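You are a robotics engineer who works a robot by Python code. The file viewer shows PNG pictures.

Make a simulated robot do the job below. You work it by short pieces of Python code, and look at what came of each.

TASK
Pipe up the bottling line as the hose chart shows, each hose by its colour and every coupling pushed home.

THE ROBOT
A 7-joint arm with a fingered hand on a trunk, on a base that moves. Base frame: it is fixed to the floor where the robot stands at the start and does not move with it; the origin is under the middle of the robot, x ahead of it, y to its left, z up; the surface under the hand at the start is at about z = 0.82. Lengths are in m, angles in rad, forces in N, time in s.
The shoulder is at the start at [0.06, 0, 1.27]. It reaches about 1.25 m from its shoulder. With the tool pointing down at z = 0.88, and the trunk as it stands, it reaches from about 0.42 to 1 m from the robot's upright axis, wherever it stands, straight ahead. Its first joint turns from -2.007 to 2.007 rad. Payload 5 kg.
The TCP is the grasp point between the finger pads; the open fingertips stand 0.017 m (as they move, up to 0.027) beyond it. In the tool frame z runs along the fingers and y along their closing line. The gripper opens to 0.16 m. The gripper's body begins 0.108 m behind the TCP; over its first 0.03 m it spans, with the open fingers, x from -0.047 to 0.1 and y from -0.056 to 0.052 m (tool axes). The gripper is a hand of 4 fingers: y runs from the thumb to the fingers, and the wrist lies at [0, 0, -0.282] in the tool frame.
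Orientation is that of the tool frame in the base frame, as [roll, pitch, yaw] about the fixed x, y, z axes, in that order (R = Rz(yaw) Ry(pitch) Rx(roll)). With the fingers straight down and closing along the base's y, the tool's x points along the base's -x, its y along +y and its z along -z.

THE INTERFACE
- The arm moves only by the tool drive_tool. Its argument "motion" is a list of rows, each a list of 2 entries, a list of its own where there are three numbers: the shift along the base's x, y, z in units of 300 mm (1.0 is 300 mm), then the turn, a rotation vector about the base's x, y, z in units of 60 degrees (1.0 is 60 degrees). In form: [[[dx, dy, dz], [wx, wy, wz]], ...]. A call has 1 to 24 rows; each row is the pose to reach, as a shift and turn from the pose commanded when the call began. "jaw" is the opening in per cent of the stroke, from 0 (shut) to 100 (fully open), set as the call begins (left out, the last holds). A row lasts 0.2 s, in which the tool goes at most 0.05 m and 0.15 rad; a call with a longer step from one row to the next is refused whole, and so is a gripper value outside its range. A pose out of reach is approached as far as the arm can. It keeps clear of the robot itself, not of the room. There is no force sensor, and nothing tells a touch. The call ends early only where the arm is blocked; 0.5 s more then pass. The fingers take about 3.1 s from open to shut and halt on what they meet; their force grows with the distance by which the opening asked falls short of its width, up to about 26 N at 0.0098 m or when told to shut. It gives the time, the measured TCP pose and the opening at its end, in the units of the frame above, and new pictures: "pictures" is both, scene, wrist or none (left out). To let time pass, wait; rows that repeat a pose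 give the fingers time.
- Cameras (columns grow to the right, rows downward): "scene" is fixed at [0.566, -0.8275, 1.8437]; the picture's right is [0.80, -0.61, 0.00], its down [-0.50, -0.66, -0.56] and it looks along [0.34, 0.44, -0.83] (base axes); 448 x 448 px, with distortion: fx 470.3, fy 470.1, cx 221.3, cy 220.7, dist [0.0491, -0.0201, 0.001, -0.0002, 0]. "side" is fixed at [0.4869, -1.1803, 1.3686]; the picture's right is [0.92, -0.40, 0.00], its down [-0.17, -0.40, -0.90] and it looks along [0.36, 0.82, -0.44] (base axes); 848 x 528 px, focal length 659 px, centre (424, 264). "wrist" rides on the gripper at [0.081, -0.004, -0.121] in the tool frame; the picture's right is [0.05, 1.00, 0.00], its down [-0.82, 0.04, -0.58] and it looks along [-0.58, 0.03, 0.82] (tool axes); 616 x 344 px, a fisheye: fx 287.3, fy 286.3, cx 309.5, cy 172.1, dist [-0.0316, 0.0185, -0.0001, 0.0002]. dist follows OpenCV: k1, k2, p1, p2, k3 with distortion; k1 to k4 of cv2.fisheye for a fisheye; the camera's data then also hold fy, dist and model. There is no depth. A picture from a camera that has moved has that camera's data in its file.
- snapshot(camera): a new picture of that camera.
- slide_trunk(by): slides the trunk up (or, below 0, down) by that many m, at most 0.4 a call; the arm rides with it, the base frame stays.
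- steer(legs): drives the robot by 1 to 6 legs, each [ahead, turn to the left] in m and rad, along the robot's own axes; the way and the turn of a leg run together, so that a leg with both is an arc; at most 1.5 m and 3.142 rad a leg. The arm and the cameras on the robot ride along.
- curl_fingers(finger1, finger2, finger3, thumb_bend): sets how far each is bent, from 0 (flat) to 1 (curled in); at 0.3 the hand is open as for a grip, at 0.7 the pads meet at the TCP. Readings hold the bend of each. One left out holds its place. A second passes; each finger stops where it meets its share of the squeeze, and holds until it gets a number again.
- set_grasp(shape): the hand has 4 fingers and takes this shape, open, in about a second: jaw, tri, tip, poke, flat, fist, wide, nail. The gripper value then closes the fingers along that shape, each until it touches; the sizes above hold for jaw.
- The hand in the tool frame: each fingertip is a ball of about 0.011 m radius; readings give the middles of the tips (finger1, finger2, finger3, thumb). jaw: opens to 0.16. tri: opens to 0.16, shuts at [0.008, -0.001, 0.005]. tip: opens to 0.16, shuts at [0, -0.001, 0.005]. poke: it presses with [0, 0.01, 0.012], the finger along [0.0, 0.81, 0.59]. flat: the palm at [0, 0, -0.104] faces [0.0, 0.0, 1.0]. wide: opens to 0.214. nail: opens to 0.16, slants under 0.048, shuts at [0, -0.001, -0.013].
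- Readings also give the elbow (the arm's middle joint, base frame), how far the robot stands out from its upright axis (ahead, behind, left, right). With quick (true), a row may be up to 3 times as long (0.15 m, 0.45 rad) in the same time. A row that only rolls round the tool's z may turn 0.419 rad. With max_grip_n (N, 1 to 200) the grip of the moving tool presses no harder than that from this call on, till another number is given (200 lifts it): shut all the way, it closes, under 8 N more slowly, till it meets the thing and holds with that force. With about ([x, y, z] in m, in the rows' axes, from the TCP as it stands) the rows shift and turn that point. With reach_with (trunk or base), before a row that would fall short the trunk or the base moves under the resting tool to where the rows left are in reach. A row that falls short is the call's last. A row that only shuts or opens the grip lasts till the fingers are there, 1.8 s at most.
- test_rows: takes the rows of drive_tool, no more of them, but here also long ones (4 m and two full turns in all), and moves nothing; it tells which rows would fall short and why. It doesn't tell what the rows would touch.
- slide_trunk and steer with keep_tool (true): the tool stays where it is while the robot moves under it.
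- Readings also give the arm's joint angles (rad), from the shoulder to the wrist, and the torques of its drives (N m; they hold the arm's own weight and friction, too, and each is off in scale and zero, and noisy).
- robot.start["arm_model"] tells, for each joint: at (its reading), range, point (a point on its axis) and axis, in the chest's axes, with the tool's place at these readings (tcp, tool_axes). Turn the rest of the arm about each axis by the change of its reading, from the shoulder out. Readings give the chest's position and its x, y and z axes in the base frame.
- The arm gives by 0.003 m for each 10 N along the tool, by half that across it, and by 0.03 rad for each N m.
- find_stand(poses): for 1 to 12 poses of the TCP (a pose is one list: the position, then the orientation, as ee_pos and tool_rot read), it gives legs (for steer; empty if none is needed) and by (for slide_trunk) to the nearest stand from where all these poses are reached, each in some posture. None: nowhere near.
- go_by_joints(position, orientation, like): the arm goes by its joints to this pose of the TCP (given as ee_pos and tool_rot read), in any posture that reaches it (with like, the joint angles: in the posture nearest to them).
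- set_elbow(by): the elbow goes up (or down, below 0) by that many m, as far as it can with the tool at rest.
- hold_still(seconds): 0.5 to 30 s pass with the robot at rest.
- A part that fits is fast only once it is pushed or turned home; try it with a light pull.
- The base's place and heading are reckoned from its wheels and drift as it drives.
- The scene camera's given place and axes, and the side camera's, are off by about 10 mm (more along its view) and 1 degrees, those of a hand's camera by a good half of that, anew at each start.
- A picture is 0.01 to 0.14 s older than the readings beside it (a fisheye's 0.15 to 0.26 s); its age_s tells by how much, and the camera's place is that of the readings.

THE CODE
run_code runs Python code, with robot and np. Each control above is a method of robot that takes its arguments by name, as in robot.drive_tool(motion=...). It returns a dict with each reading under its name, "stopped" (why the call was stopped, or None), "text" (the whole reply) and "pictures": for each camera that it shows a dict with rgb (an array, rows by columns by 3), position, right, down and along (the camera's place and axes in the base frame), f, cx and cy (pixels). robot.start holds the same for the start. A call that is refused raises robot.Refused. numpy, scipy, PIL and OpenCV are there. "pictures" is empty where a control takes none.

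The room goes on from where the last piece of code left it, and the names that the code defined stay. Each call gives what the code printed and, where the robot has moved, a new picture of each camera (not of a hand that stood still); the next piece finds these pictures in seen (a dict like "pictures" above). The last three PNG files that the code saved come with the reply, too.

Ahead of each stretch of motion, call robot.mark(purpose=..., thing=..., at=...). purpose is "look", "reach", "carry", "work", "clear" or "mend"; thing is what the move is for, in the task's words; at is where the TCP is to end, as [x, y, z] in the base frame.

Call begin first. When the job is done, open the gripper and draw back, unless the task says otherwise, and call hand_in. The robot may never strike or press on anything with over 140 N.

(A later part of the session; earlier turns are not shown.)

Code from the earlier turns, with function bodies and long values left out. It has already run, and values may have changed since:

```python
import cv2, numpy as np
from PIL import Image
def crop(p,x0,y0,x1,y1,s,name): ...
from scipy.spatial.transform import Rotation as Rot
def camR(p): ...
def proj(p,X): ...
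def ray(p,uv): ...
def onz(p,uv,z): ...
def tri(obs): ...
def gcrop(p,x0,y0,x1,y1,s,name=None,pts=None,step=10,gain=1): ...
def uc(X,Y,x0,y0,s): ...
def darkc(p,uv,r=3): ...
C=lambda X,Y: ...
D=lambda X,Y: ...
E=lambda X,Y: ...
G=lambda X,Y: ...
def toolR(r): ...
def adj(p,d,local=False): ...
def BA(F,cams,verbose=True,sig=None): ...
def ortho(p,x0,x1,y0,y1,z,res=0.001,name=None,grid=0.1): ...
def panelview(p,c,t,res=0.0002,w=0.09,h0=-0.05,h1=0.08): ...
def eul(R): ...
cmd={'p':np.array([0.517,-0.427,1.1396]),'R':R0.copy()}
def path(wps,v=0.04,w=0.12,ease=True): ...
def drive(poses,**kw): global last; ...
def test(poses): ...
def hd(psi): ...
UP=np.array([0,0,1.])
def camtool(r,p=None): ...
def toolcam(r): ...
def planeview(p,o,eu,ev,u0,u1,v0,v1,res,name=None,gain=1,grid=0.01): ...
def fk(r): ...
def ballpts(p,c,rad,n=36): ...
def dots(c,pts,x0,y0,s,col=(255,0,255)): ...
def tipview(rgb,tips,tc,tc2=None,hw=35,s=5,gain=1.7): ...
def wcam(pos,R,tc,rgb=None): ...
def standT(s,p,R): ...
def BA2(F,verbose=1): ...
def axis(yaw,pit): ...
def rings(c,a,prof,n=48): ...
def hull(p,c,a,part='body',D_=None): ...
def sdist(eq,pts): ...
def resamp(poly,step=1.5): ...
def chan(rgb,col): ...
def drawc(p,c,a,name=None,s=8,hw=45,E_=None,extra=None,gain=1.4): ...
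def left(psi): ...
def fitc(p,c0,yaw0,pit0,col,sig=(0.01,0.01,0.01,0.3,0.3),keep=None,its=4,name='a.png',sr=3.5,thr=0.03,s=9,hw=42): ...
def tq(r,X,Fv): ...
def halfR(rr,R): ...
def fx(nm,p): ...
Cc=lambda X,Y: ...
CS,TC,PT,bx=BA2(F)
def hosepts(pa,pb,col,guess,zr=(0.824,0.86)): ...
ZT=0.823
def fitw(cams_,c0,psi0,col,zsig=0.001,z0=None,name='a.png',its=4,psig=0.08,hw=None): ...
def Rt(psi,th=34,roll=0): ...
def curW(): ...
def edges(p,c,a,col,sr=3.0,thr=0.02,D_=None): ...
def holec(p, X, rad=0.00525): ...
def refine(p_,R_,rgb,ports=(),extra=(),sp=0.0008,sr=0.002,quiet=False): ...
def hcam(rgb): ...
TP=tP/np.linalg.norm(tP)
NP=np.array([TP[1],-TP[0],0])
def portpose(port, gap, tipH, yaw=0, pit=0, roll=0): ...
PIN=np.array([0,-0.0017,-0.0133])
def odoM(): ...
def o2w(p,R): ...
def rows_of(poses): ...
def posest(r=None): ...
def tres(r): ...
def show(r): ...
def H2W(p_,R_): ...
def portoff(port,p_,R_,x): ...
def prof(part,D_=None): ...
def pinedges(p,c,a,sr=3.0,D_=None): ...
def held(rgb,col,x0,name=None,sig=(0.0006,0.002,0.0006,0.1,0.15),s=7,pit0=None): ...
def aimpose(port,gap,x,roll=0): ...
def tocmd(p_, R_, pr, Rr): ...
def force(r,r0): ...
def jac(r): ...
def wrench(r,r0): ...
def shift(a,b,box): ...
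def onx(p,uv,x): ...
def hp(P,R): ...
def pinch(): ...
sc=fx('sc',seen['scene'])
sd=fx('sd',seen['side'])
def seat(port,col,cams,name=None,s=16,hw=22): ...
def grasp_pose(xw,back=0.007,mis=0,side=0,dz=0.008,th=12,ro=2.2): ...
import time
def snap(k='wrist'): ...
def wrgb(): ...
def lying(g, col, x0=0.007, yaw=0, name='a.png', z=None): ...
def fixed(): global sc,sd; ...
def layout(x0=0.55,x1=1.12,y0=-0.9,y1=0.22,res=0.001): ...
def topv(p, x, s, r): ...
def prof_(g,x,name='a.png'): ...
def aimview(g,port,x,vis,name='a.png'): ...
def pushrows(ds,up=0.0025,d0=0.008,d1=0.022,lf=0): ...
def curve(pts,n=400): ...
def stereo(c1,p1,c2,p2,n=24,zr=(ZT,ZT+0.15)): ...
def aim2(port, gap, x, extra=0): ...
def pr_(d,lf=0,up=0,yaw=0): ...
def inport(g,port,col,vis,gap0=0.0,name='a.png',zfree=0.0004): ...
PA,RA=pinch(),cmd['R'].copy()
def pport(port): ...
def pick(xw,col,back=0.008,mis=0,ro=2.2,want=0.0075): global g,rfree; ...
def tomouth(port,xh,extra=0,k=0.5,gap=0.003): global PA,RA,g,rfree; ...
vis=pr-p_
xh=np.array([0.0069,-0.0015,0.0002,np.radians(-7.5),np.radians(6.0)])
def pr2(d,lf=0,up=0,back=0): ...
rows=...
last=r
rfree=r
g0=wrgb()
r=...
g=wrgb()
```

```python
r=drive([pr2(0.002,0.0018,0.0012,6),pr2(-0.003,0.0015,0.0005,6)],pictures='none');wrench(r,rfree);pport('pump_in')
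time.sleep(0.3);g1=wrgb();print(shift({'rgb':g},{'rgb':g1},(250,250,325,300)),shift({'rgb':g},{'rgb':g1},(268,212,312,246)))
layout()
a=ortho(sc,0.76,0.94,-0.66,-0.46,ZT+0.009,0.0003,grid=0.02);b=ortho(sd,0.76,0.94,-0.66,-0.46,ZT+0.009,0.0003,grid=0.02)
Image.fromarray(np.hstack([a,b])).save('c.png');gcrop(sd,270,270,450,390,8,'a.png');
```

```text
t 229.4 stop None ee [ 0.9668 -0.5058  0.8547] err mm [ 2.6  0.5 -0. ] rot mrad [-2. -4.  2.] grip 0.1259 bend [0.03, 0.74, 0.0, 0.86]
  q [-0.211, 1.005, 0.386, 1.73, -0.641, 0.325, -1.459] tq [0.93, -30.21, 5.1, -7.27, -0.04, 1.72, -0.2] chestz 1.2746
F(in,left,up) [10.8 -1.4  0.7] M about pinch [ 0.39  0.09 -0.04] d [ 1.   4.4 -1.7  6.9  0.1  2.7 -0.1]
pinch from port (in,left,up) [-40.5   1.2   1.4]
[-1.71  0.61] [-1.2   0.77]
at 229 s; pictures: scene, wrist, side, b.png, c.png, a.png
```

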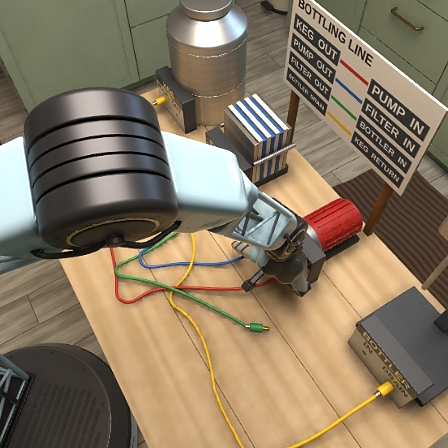

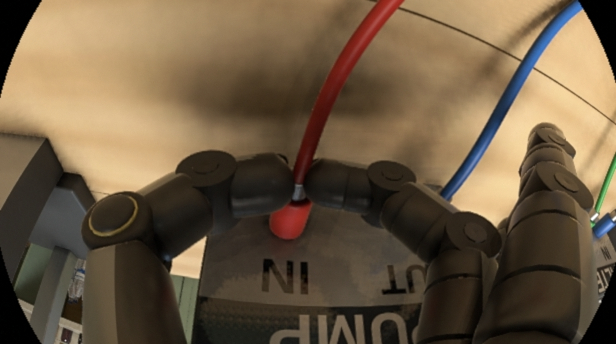

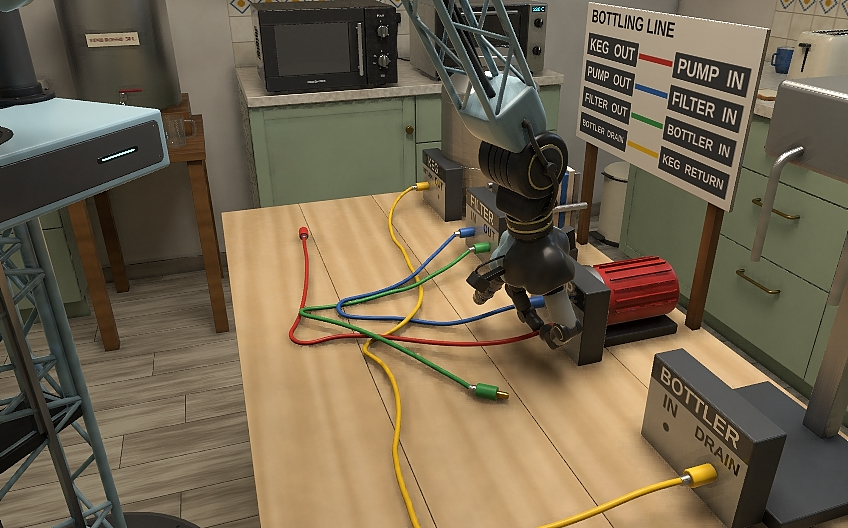

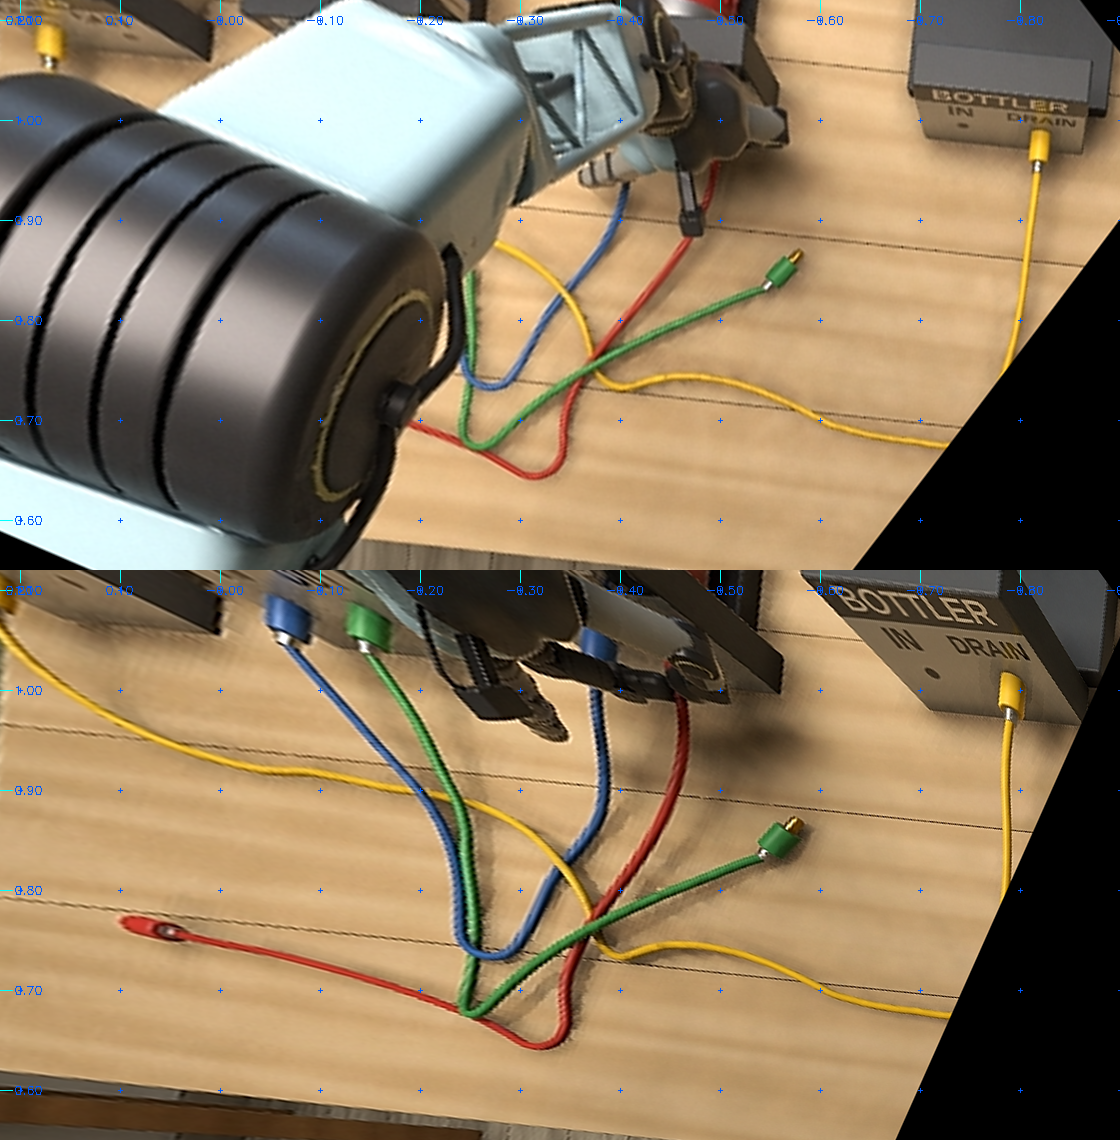

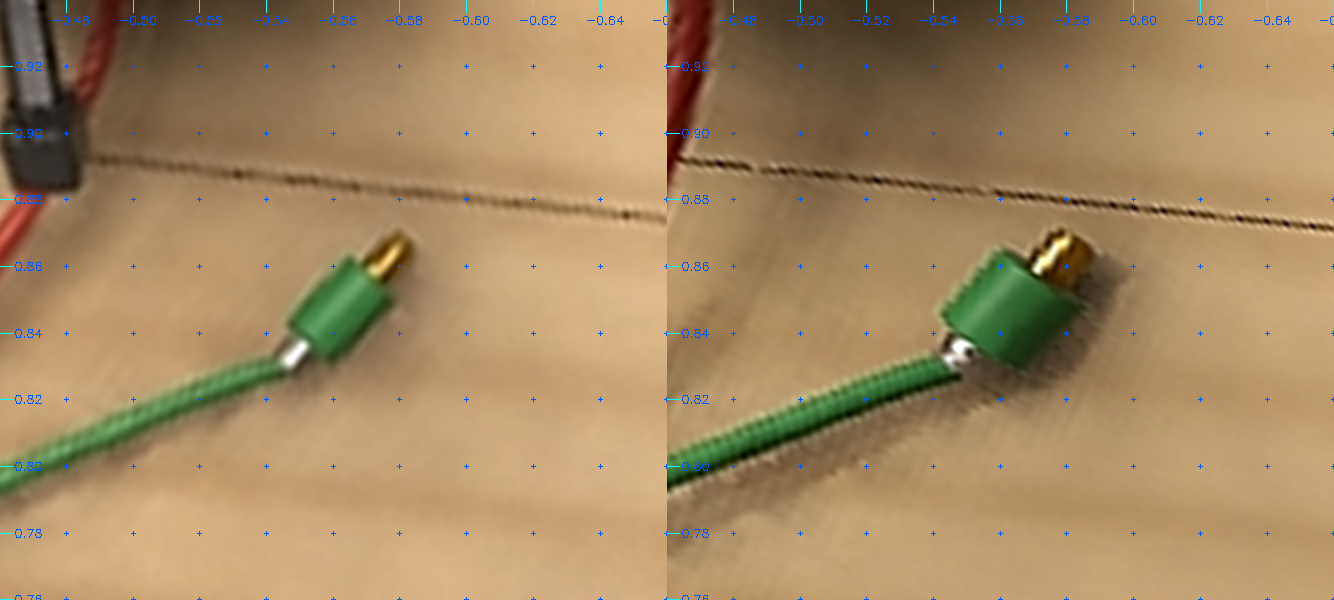

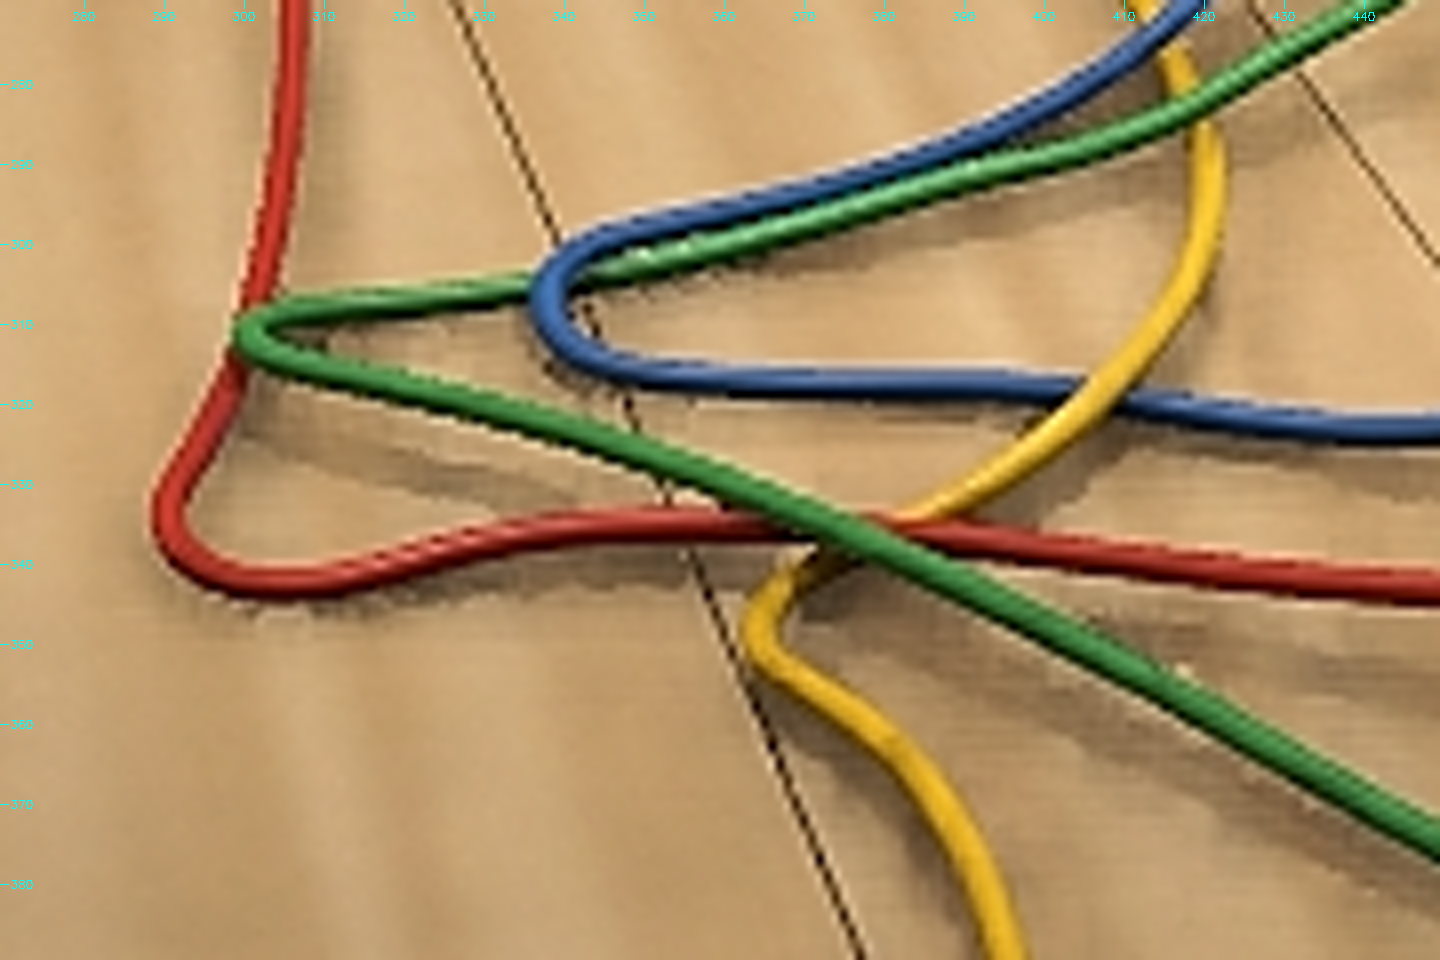

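```python
xw=np.array([0.847,-0.562,ZT+0.009,np.radians(-41),0])
Pg,Rg=grasp_pose(xw,0.008,0,0)
p0=pr2(-0.0003,0.0015,0.0005,6);P0=p0[0]+p0[1]@PIN;R_0=p0[1]
wps=[hp(P0-NP*0.018+UP*0.03,R_0),hp([0.875,-0.54,0.90],Rt(-26,12,2.2)),hp(Pg+UP*0.044,Rg)]
robot.mark(purpose='clear',thing='red coupling in PUMP IN',at=wps[0][0].tolist())
drive([p0],pictures='none');drive([p0],jaw=17,pictures='none')
robot.mark(purpose='reach',thing='green coupling for BOTTLER IN',at=hp(Pg,Rg)[0].tolist())
r=drive(path(wps,v=0.022,w=0.11),pictures='none')
time.sleep(0.4);g=wrgb();p_,R_=posest();W=wcam(p_,R_,TC,g);fixed()
seat('pump_in','r',[sd,sc],'b.png',s=12,hw=20)
xw=fitw([W],xw,-41,'g',zsig=0.0001,psig=0.003)
ortho(W,0.78,0.98,-0.62,-0.40,ZT+0.009,0.00025,'c.png',grid=0.02);
```

```text
t 230.1 stop None ee [ 0.967  -0.5061  0.8548] err mm [0.2 0.5 0.1] rot mrad [-3. -2.  2.] grip 0.1269 bend [0.02, 0.74, 0.0, 0.86]
  q [-0.211, 1.007, 0.389, 1.724, -0.641, 0.332, -1.461] tq [0.36, -33.3, 5.28, -10.92, -0.16, 0.27, -0.09] chestz 1.2746
t 231.1 stop None ee [ 0.9664 -0.5075  0.8544] err mm [-0.4 -0.9 -0.3] rot mrad [-3.  0.  2.] grip 0.0281 bend [0.03, 0.68, 0.01, 0.53]
  q [-0.211, 1.009, 0.387, 1.726, -0.641, 0.33, -1.461] tq [-0.43, -34.19, 6.45, -12.97, 0.02, -0.41, -0.05] chestz 1.2746
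t 233.8 stop None ee [ 0.8463 -0.5565  0.8615] err mm [ 1.8  0.5 -0.6] rot mrad [ 1. -3. -1.] grip 0.028 bend [0.03, 0.68, 0.01, 0.54]
  q [-0.421, 0.855, 0.0, 2.012, -0.374, 0.066, -0.897] tq [-0.73, -30.98, 1.21, -11.34, -0.13, -0.73, -0.03] chestz 1.2746
centre [ 0.847 -0.562  0.832] yaw,pitch [-41.   0.] [0]
at 234 s; pictures: scene, wrist, side, b.png, a.png, c.png
```

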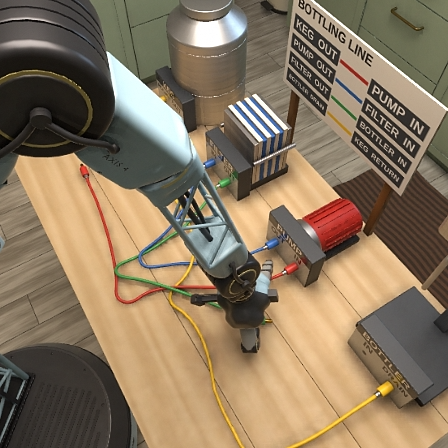

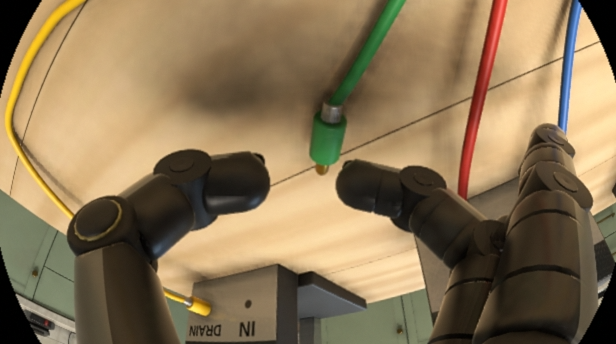

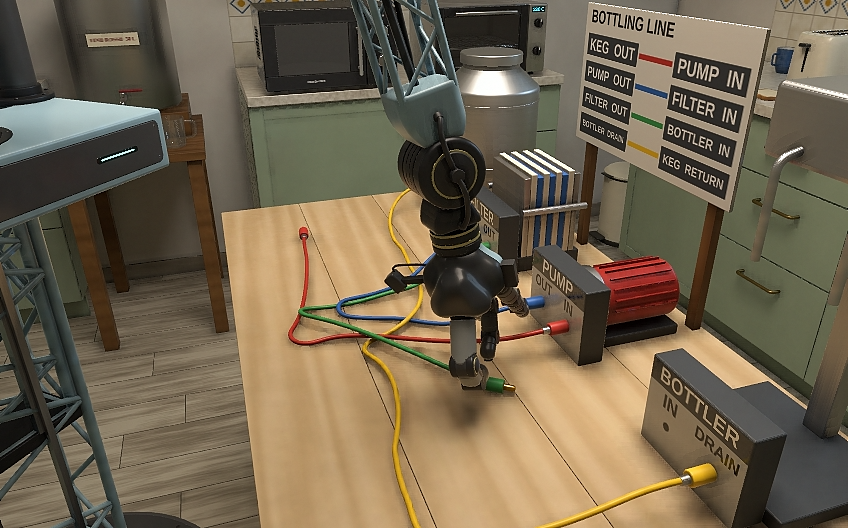

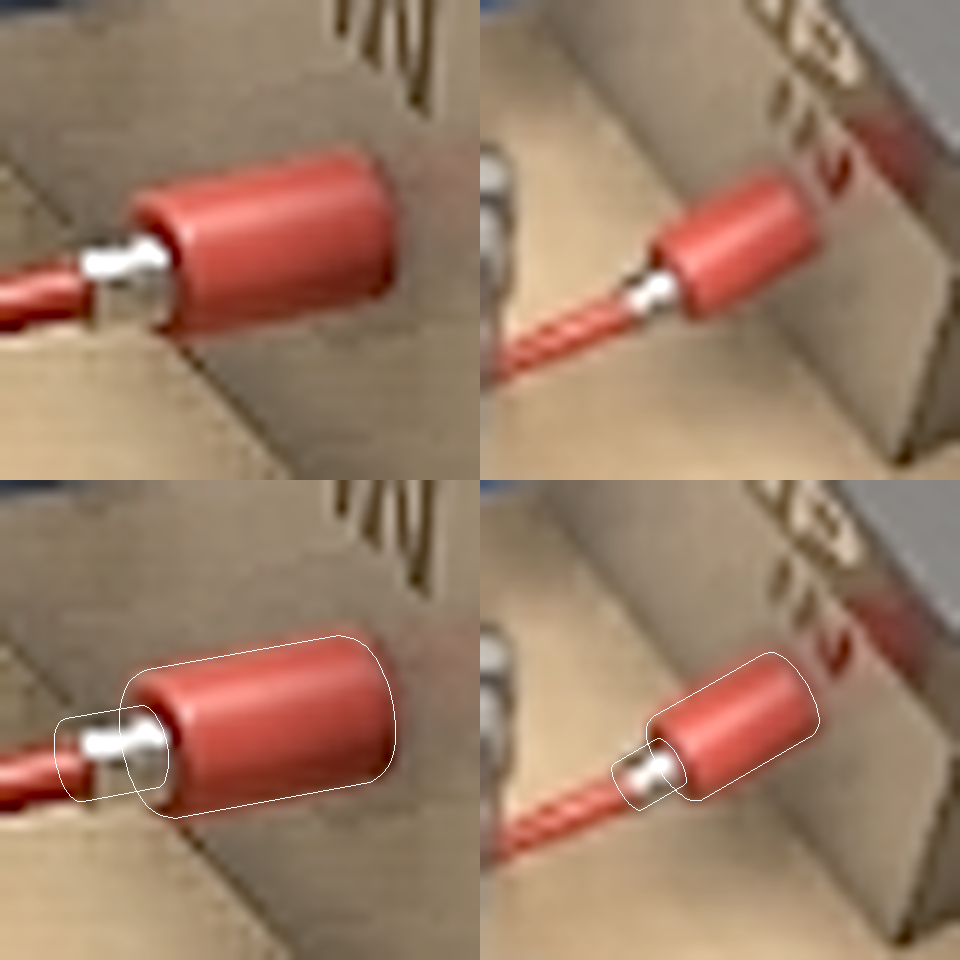

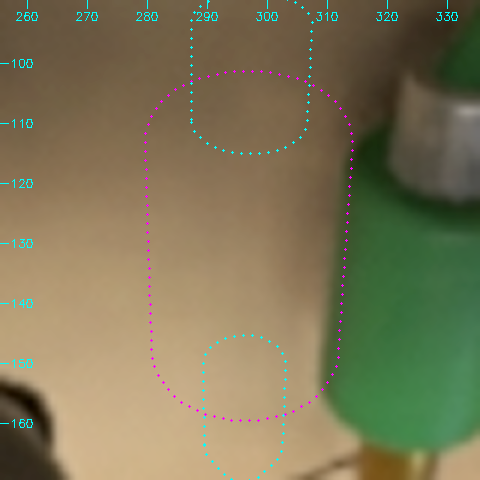

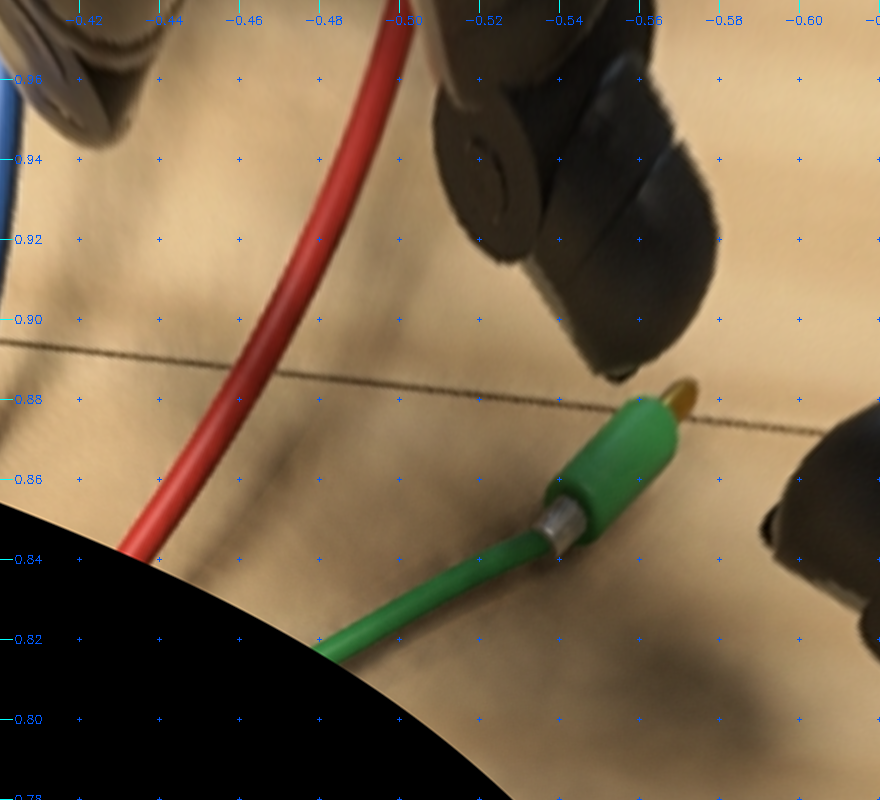

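```python
xw=fitw([W],[0.861,-0.553],-43,'g',zsig=0.0001,psig=0.003)
time.sleep(1.0);g=wrgb();W=wcam(p_,R_,TC,g);xw=fitw([W],xw,np.degrees(xw[3]),'g',zsig=0.0001,psig=0.003)
fixed()
A=np.array([(543,330),(520,334),(500,338)]);gcrop(sd,380,290,580,420,7,'c.png');
Pg,Rg=grasp_pose(xw,0.008,0,0);pT=hp(Pg,Rg)[0]
print('tips at grasp',[(pT+Rg@np.array(t)).round(3) for t in last['fingertips']])
```

```text
centre [ 0.8614 -0.552   0.832 ] yaw,pitch [-43.5  -0. ] [89]
centre [ 0.8613 -0.552   0.832 ] yaw,pitch [-43.6  -0. ] [90]
tips at grasp [array([ 0.92 , -0.436,  0.828]), array([ 0.873, -0.528,  0.831]), array([ 0.963, -0.475,  0.844]), array([ 0.838, -0.564,  0.83 ])]
at 234 s; pictures: a.png, c.png
```

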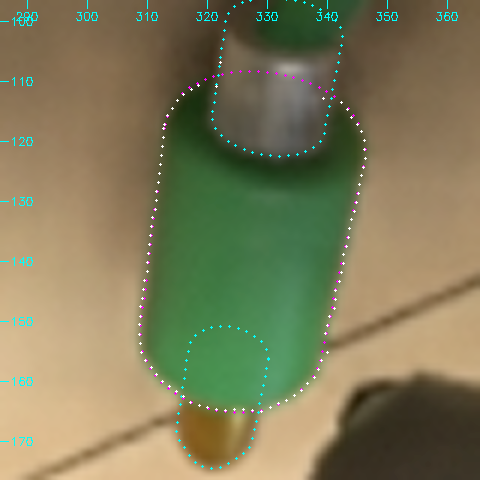

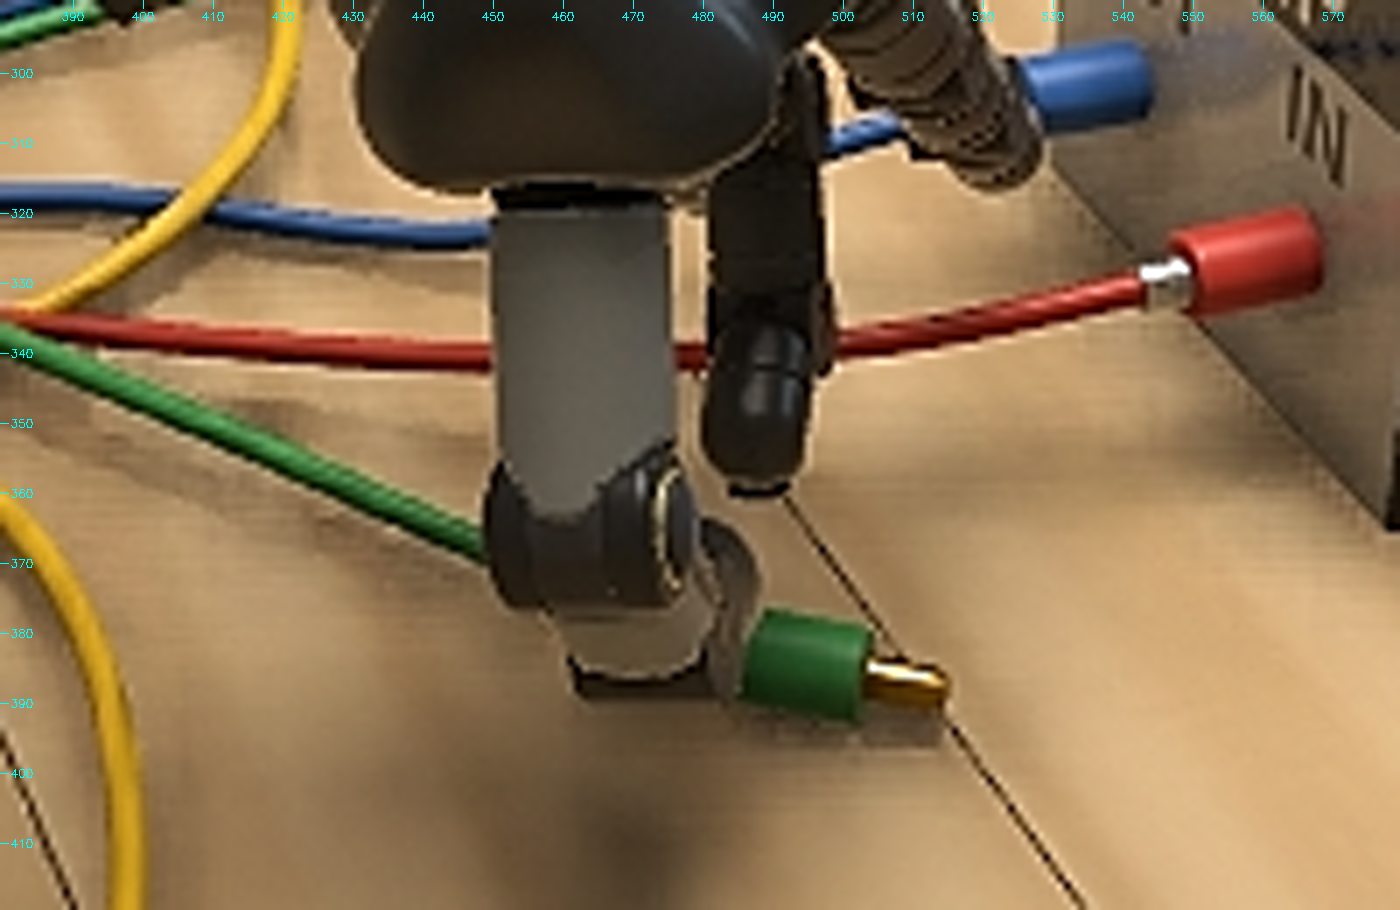

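```python
def pick(xw,col,back=0.008,mis=0,ro=2.2,want=0.0075):
    global g,rfree
    Pg,Rg=grasp_pose(xw,back,mis,0.0,ro=ro);psi=np.degrees(xw[3]);rfree=last
    ps=path([hp(Pg+UP*0.016,Rg)],v=0.012,w=0.1,ease=False)+[hp(Pg+UP*0.008,Rg),hp(Pg+UP*0.003,Rg),hp(Pg,Rg)]
    r=drive(ps,pictures='none');force(r,rfree)
    time.sleep(0.25);g=wrgb();x0=lying(g,col,back,-mis,name='b.png')
    lead=(cmd['p']-posest()[0])@hd(psi)
    ok=0.003<x0[0]<0.0108 and abs(x0[1])<0.004 and x0[2]>-0.0022 and abs(np.degrees(x0[3])+mis)<5 and not r['stopped']
    if not ok: print('NOT CLOSED');return None
    Pg=Pg+hd(psi)*np.clip(x0[0]-lead-want,-0.003,0.002)
    drive([hp(Pg,Rg)]*5,jaw=0,pictures='none');return Pg,Rg,x0
res=pick(xw,'g')
if res:
    Pg,Rg,x0=res;xh=np.array([0.006,-0.001,0,0,0.])
    robot.mark(purpose='carry',thing='green coupling to BOTTLER IN',at=aimpose('bot_in',0.018,xh)[0].tolist())
    drive([hp(Pg+UP*z+left(-43)*l,Rg) for z,l in((0.003,0),(0.006,0),(0.011,0.001),(0.019,0.003),(0.03,0.005),(0.043,0.005),(0.056,0.003),(0.066,0))],pictures='none')
    time.sleep(0.3);g=wrgb();xh,tip,im=held(g,'g',xh,name='a.png')
```

```text
t 235.2 stop None ee [ 0.8585 -0.5484  0.8207] err mm [-0.6 -1.6  2.6] rot mrad [ 3.  1. -2.] grip 0.0287 bend [0.03, 0.68, 0.01, 0.54]
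  q [-0.478, 0.944, -0.037, 1.957, -0.337, 0.037, -0.845] tq [-1.55, -30.03, 1.48, -9.73, 0.02, -0.71, -0.05] chestz 1.2741
force on hand N: in -0.1 left -1.3 up 2.7
centre in hand mm [ 8.3  1.5 -1.6] yaw -0.1 104
t 236.7 stop None ee [ 0.8623 -0.5456  0.8212] err mm [2.1 2.2 3.1] rot mrad [ 12. -10.   2.] grip 0.0122 bend [0.07, 0.73, 0.08, 0.57]
  q [-0.461, 0.944, -0.019, 1.955, -0.342, 0.033, -0.852] tq [1.34, -29.1, -2.7, -5.78, -0.22, 1.63, -0.21] chestz 1.274
t 238.9 stop None ee [ 0.8601 -0.5483  0.8829] err mm [-0.1 -0.5 -1.2] rot mrad [2. 0. 2.] grip 0.0098 bend [0.16, 0.73, 0.18, 0.57]
  q [-0.443, 0.822, 0.005, 1.995, -0.346, 0.124, -0.855] tq [-0.31, -30.99, 1.37, -11.42, -0.07, -0.43, -0.07] chestz 1.2751
held centre [ 5.3 -0.7 -0.3] yaw,pitch [-0.1 -1.1] tip [34.3 -0.8 -0.8] n 46 17
at 239 s; pictures: scene, wrist, side, b.png, a.png
```

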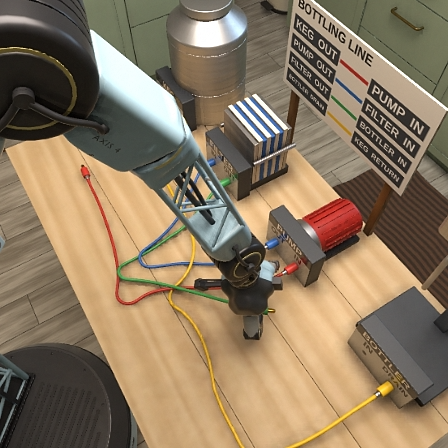

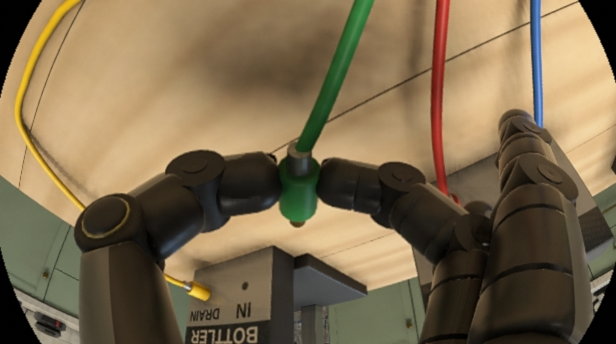

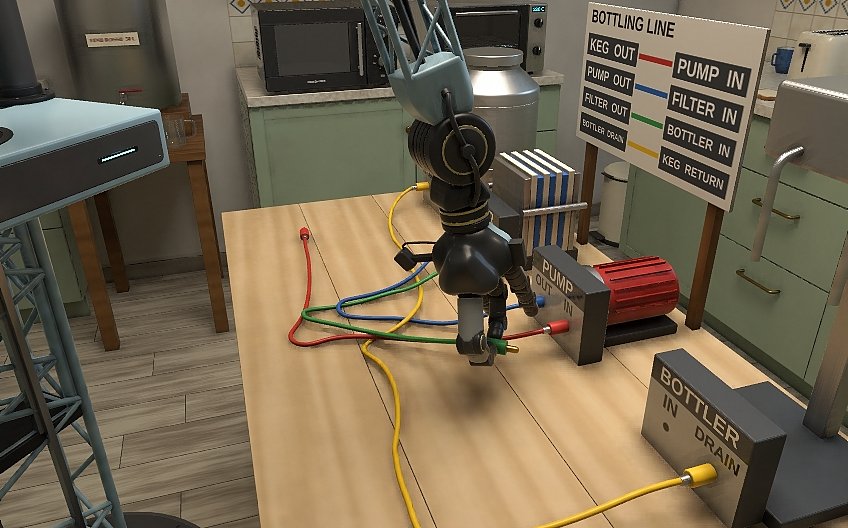

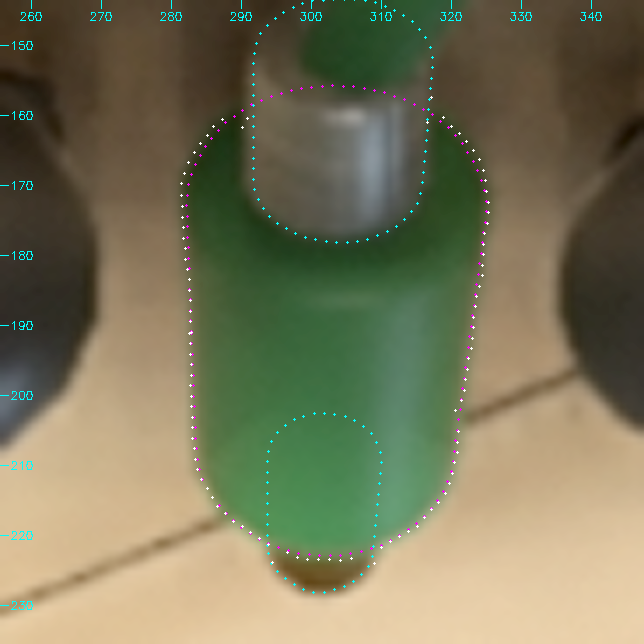

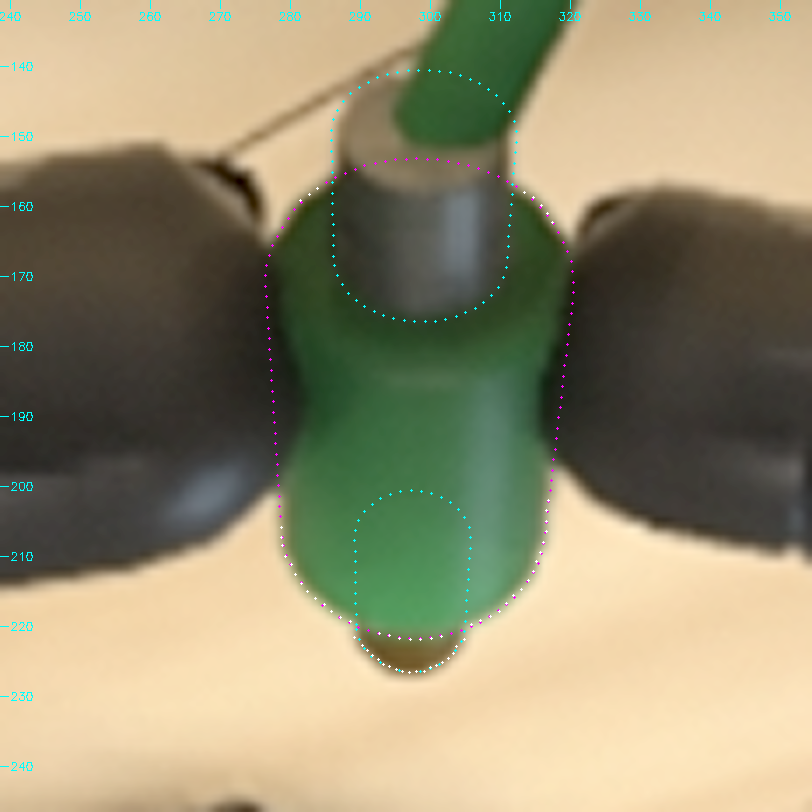

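```python
import inspect, time
time.sleep(0.3)
fixed()
layout()
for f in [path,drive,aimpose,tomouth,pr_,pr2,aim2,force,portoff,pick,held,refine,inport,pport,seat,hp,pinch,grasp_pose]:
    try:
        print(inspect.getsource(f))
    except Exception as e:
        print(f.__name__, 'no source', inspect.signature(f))
print(cmd, xh)
print(pinch(), force())
```

```text
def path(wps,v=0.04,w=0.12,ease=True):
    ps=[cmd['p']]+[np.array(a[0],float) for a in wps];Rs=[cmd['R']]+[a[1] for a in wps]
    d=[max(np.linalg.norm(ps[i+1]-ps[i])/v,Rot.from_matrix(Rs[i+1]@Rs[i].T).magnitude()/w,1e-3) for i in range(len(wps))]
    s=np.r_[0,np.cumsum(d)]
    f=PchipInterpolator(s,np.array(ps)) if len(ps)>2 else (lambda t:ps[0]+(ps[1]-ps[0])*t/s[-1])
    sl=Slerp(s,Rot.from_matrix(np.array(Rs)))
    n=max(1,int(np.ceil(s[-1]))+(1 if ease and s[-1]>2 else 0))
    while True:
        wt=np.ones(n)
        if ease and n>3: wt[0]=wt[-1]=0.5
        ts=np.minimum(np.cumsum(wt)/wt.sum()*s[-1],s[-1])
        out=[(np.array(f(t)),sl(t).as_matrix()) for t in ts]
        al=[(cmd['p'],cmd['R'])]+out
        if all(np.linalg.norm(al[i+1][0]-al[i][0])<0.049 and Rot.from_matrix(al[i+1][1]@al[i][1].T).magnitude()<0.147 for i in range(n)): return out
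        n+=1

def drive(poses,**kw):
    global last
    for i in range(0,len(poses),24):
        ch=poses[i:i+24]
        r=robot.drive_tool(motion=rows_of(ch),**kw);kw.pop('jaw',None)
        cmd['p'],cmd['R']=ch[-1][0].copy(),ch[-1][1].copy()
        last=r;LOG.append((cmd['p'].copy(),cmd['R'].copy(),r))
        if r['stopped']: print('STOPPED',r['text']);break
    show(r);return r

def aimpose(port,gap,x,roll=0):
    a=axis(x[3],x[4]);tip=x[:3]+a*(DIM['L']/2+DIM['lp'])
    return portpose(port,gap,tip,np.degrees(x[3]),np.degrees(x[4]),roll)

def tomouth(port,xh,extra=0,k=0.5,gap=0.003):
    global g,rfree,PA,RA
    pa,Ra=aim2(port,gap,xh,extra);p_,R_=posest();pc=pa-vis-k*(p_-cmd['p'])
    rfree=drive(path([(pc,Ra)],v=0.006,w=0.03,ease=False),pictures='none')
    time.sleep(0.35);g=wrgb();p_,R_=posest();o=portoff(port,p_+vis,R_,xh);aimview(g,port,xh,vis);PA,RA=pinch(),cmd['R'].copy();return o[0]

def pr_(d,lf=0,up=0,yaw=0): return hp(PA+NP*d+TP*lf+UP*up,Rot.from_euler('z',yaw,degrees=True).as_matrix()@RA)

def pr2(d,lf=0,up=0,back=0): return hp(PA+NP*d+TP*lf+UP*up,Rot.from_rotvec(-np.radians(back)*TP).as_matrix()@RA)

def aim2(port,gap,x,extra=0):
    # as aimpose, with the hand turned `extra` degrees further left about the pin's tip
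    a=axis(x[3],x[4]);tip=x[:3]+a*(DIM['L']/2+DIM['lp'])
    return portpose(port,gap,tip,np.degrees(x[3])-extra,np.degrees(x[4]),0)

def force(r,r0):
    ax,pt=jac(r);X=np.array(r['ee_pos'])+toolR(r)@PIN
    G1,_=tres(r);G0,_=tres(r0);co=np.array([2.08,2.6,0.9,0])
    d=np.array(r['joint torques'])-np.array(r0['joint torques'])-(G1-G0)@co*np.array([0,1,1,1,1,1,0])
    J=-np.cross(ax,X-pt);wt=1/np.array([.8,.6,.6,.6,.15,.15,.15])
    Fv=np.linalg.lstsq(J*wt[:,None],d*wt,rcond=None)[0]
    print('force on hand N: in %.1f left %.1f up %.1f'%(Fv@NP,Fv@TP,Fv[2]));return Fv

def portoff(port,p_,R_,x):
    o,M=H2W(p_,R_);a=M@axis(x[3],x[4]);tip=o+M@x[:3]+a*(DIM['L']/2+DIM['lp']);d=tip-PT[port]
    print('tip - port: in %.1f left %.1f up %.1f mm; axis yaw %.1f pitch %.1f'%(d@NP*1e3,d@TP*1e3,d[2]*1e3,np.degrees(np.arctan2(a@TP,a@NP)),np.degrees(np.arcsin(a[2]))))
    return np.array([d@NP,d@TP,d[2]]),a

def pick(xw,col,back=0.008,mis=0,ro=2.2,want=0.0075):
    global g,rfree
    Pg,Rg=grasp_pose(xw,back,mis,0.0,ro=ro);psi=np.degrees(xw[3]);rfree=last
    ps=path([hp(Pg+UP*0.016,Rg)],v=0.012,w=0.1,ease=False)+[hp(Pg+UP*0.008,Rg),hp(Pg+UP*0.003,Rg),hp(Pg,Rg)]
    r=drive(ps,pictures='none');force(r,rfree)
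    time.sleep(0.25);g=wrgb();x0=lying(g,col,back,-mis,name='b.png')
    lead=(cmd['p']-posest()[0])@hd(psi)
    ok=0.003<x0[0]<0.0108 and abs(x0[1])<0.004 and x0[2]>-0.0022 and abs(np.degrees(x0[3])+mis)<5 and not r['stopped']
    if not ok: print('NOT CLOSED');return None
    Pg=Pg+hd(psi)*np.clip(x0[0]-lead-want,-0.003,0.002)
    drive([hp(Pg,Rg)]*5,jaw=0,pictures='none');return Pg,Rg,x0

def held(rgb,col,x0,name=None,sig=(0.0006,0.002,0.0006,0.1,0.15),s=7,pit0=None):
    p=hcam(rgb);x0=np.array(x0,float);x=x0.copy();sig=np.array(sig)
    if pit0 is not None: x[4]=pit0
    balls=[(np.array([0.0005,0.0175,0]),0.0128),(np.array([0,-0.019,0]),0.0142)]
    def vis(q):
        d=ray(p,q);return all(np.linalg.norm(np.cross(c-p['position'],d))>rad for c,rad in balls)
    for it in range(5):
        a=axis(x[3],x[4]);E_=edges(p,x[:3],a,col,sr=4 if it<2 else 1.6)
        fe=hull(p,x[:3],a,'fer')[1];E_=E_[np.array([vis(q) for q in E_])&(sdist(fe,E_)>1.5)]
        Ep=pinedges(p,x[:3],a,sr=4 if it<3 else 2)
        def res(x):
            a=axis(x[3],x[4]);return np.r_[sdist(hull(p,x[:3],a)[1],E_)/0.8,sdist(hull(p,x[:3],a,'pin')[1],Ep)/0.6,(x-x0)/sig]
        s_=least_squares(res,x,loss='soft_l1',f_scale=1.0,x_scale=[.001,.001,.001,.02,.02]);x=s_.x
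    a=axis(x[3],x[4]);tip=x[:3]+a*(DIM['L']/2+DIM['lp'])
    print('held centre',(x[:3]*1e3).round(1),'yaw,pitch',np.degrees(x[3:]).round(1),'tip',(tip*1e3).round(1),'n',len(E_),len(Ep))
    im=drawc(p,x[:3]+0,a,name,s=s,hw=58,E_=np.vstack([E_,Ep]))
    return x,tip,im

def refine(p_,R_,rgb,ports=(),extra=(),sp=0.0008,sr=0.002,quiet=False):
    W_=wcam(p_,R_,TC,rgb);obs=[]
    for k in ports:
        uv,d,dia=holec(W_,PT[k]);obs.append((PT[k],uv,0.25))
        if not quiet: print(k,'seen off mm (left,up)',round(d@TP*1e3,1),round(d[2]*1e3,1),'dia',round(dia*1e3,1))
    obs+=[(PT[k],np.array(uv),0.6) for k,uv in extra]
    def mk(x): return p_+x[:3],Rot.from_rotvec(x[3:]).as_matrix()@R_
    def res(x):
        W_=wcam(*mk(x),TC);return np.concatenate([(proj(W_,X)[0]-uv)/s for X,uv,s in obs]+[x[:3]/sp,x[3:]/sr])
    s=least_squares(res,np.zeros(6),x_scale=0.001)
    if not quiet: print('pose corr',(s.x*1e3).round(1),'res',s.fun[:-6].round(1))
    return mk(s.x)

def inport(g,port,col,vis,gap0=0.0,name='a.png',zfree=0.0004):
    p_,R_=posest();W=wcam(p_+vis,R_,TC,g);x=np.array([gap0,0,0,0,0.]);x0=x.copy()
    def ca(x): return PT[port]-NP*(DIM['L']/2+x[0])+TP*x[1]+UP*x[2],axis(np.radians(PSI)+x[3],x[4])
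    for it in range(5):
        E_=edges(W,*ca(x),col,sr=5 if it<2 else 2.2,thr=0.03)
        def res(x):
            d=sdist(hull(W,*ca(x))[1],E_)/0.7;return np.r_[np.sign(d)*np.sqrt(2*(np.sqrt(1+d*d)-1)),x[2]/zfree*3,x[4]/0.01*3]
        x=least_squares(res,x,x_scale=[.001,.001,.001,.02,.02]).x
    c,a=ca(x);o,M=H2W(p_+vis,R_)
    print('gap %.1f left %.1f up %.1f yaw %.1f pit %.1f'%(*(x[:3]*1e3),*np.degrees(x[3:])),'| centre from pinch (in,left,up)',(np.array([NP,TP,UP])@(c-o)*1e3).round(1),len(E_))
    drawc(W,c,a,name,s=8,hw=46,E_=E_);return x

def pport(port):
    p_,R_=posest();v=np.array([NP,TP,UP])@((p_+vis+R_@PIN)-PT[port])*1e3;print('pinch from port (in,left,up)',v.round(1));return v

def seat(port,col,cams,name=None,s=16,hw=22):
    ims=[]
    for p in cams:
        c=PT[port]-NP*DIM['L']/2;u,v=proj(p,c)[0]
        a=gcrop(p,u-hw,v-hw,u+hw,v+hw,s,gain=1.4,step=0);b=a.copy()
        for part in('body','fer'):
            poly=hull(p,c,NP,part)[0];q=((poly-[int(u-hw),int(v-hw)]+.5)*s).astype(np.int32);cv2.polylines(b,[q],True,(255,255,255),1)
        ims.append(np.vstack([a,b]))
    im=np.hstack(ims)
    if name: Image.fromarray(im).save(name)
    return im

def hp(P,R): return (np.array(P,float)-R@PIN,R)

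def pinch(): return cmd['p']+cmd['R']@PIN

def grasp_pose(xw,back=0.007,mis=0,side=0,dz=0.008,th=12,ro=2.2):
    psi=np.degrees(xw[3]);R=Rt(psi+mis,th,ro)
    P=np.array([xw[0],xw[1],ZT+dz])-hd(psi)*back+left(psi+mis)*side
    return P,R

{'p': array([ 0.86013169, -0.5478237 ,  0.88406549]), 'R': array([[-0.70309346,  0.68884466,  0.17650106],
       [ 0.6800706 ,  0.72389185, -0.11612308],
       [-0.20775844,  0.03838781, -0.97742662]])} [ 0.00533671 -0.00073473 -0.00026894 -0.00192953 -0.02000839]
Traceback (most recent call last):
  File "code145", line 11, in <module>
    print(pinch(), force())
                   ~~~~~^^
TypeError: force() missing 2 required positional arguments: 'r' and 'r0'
at 239 s; pictures: b.png
```

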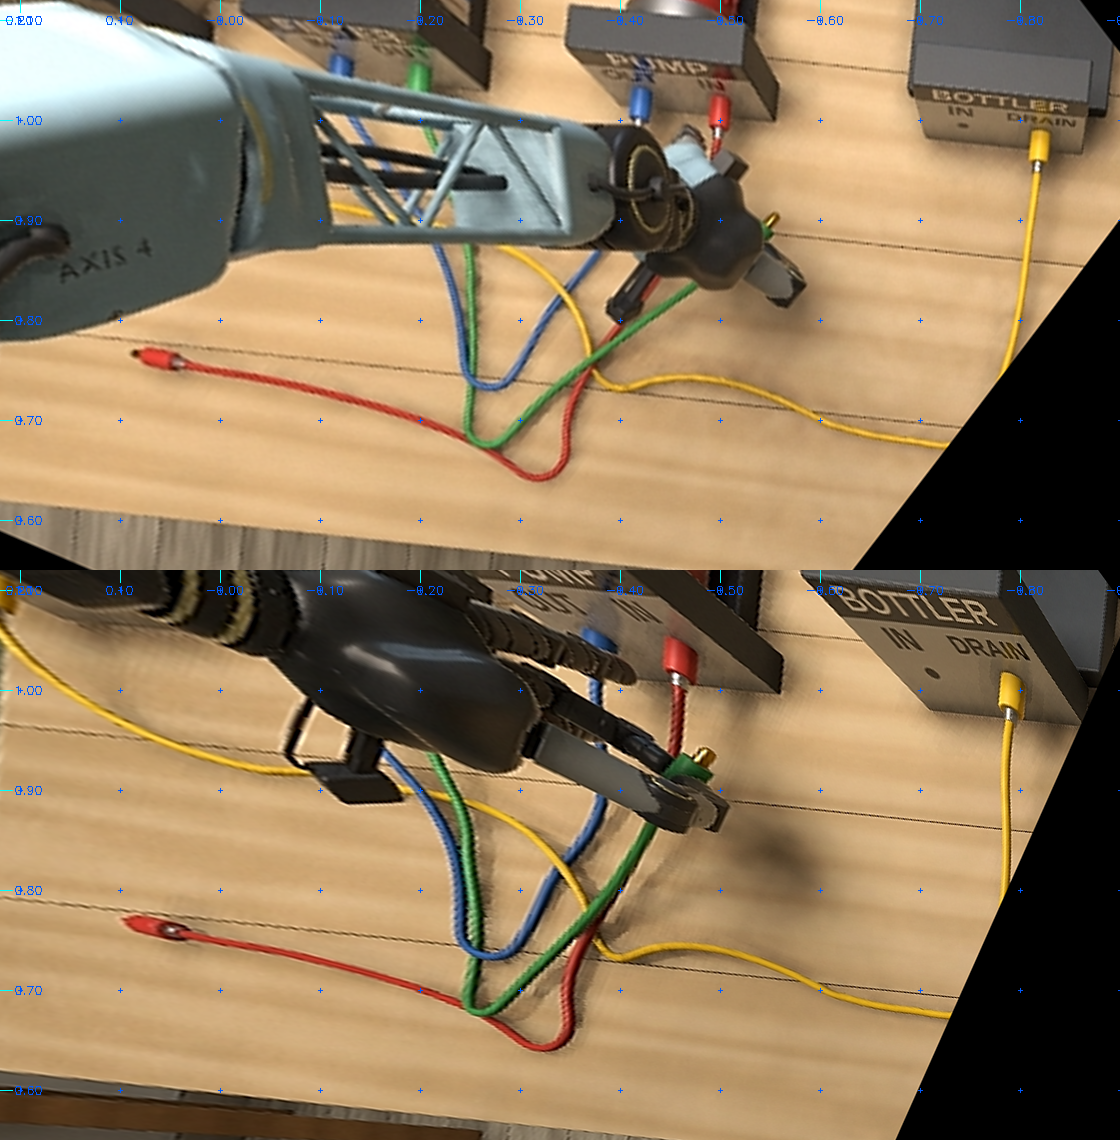

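```python
pa,Ra=aimpose('bot_in',0.018,xh)
Pa=pa+Ra@PIN
print(Pa,pinch())
robot.mark(purpose='carry',thing='green hose coupling to BOTTLER IN',at=[float(v) for v in pa])
rfree=last
mid=hp(Pa-NP*0.03+TP*0.05+UP*0.012,Rt(-16,12,2.2))
ps=path([mid,(pa,Ra)],v=0.018,w=0.06)
print(len(ps));print(np.array([p+R@PIN for p,R in ps]).round(3))
r=drive(ps,pictures='none')
time.sleep(0.35);g=wrgb();fixed();layout()
xh,_,_=held(g,'g',xh,name='a.png')
Image.fromarray(g).save('c.png')
```

```text
[ 0.9272898  -0.73909084  0.86638385] [ 0.85661319 -0.54750988  0.897     ]
13
[[ 0.859 -0.556  0.896]
 [ 0.863 -0.573  0.895]
 [ 0.868 -0.589  0.893]
 [ 0.873 -0.606  0.891]
 [ 0.879 -0.622  0.889]
 [ 0.884 -0.638  0.886]
 [ 0.89  -0.654  0.884]
 [ 0.896 -0.67   0.881]
 [ 0.902 -0.686  0.878]
 [ 0.909 -0.701  0.875]
 [ 0.916 -0.716  0.872]
 [ 0.923 -0.732  0.868]
 [ 0.927 -0.739  0.866]]
t 242.1 stop None ee [ 0.9317 -0.7375  0.855 ] err mm [ 1.2 -0.3  1.5] rot mrad [-0. -3. -2.] grip 0.0105 bend [0.27, 0.73, 0.28, 0.57]
  q [0.126, 1.11, 0.482, 1.517, -0.6, 0.464, -1.703] tq [0.2, -37.29, 8.09, -15.31, -0.09, -1.0, -0.17] chestz 1.2751
held centre [ 5.3 -0.5 -0.2] yaw,pitch [-0.1 -0.6] tip [34.3 -0.6 -0.5] n 49 18
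at 242 s; pictures: scene, wrist, side, b.png, a.png, c.png
```

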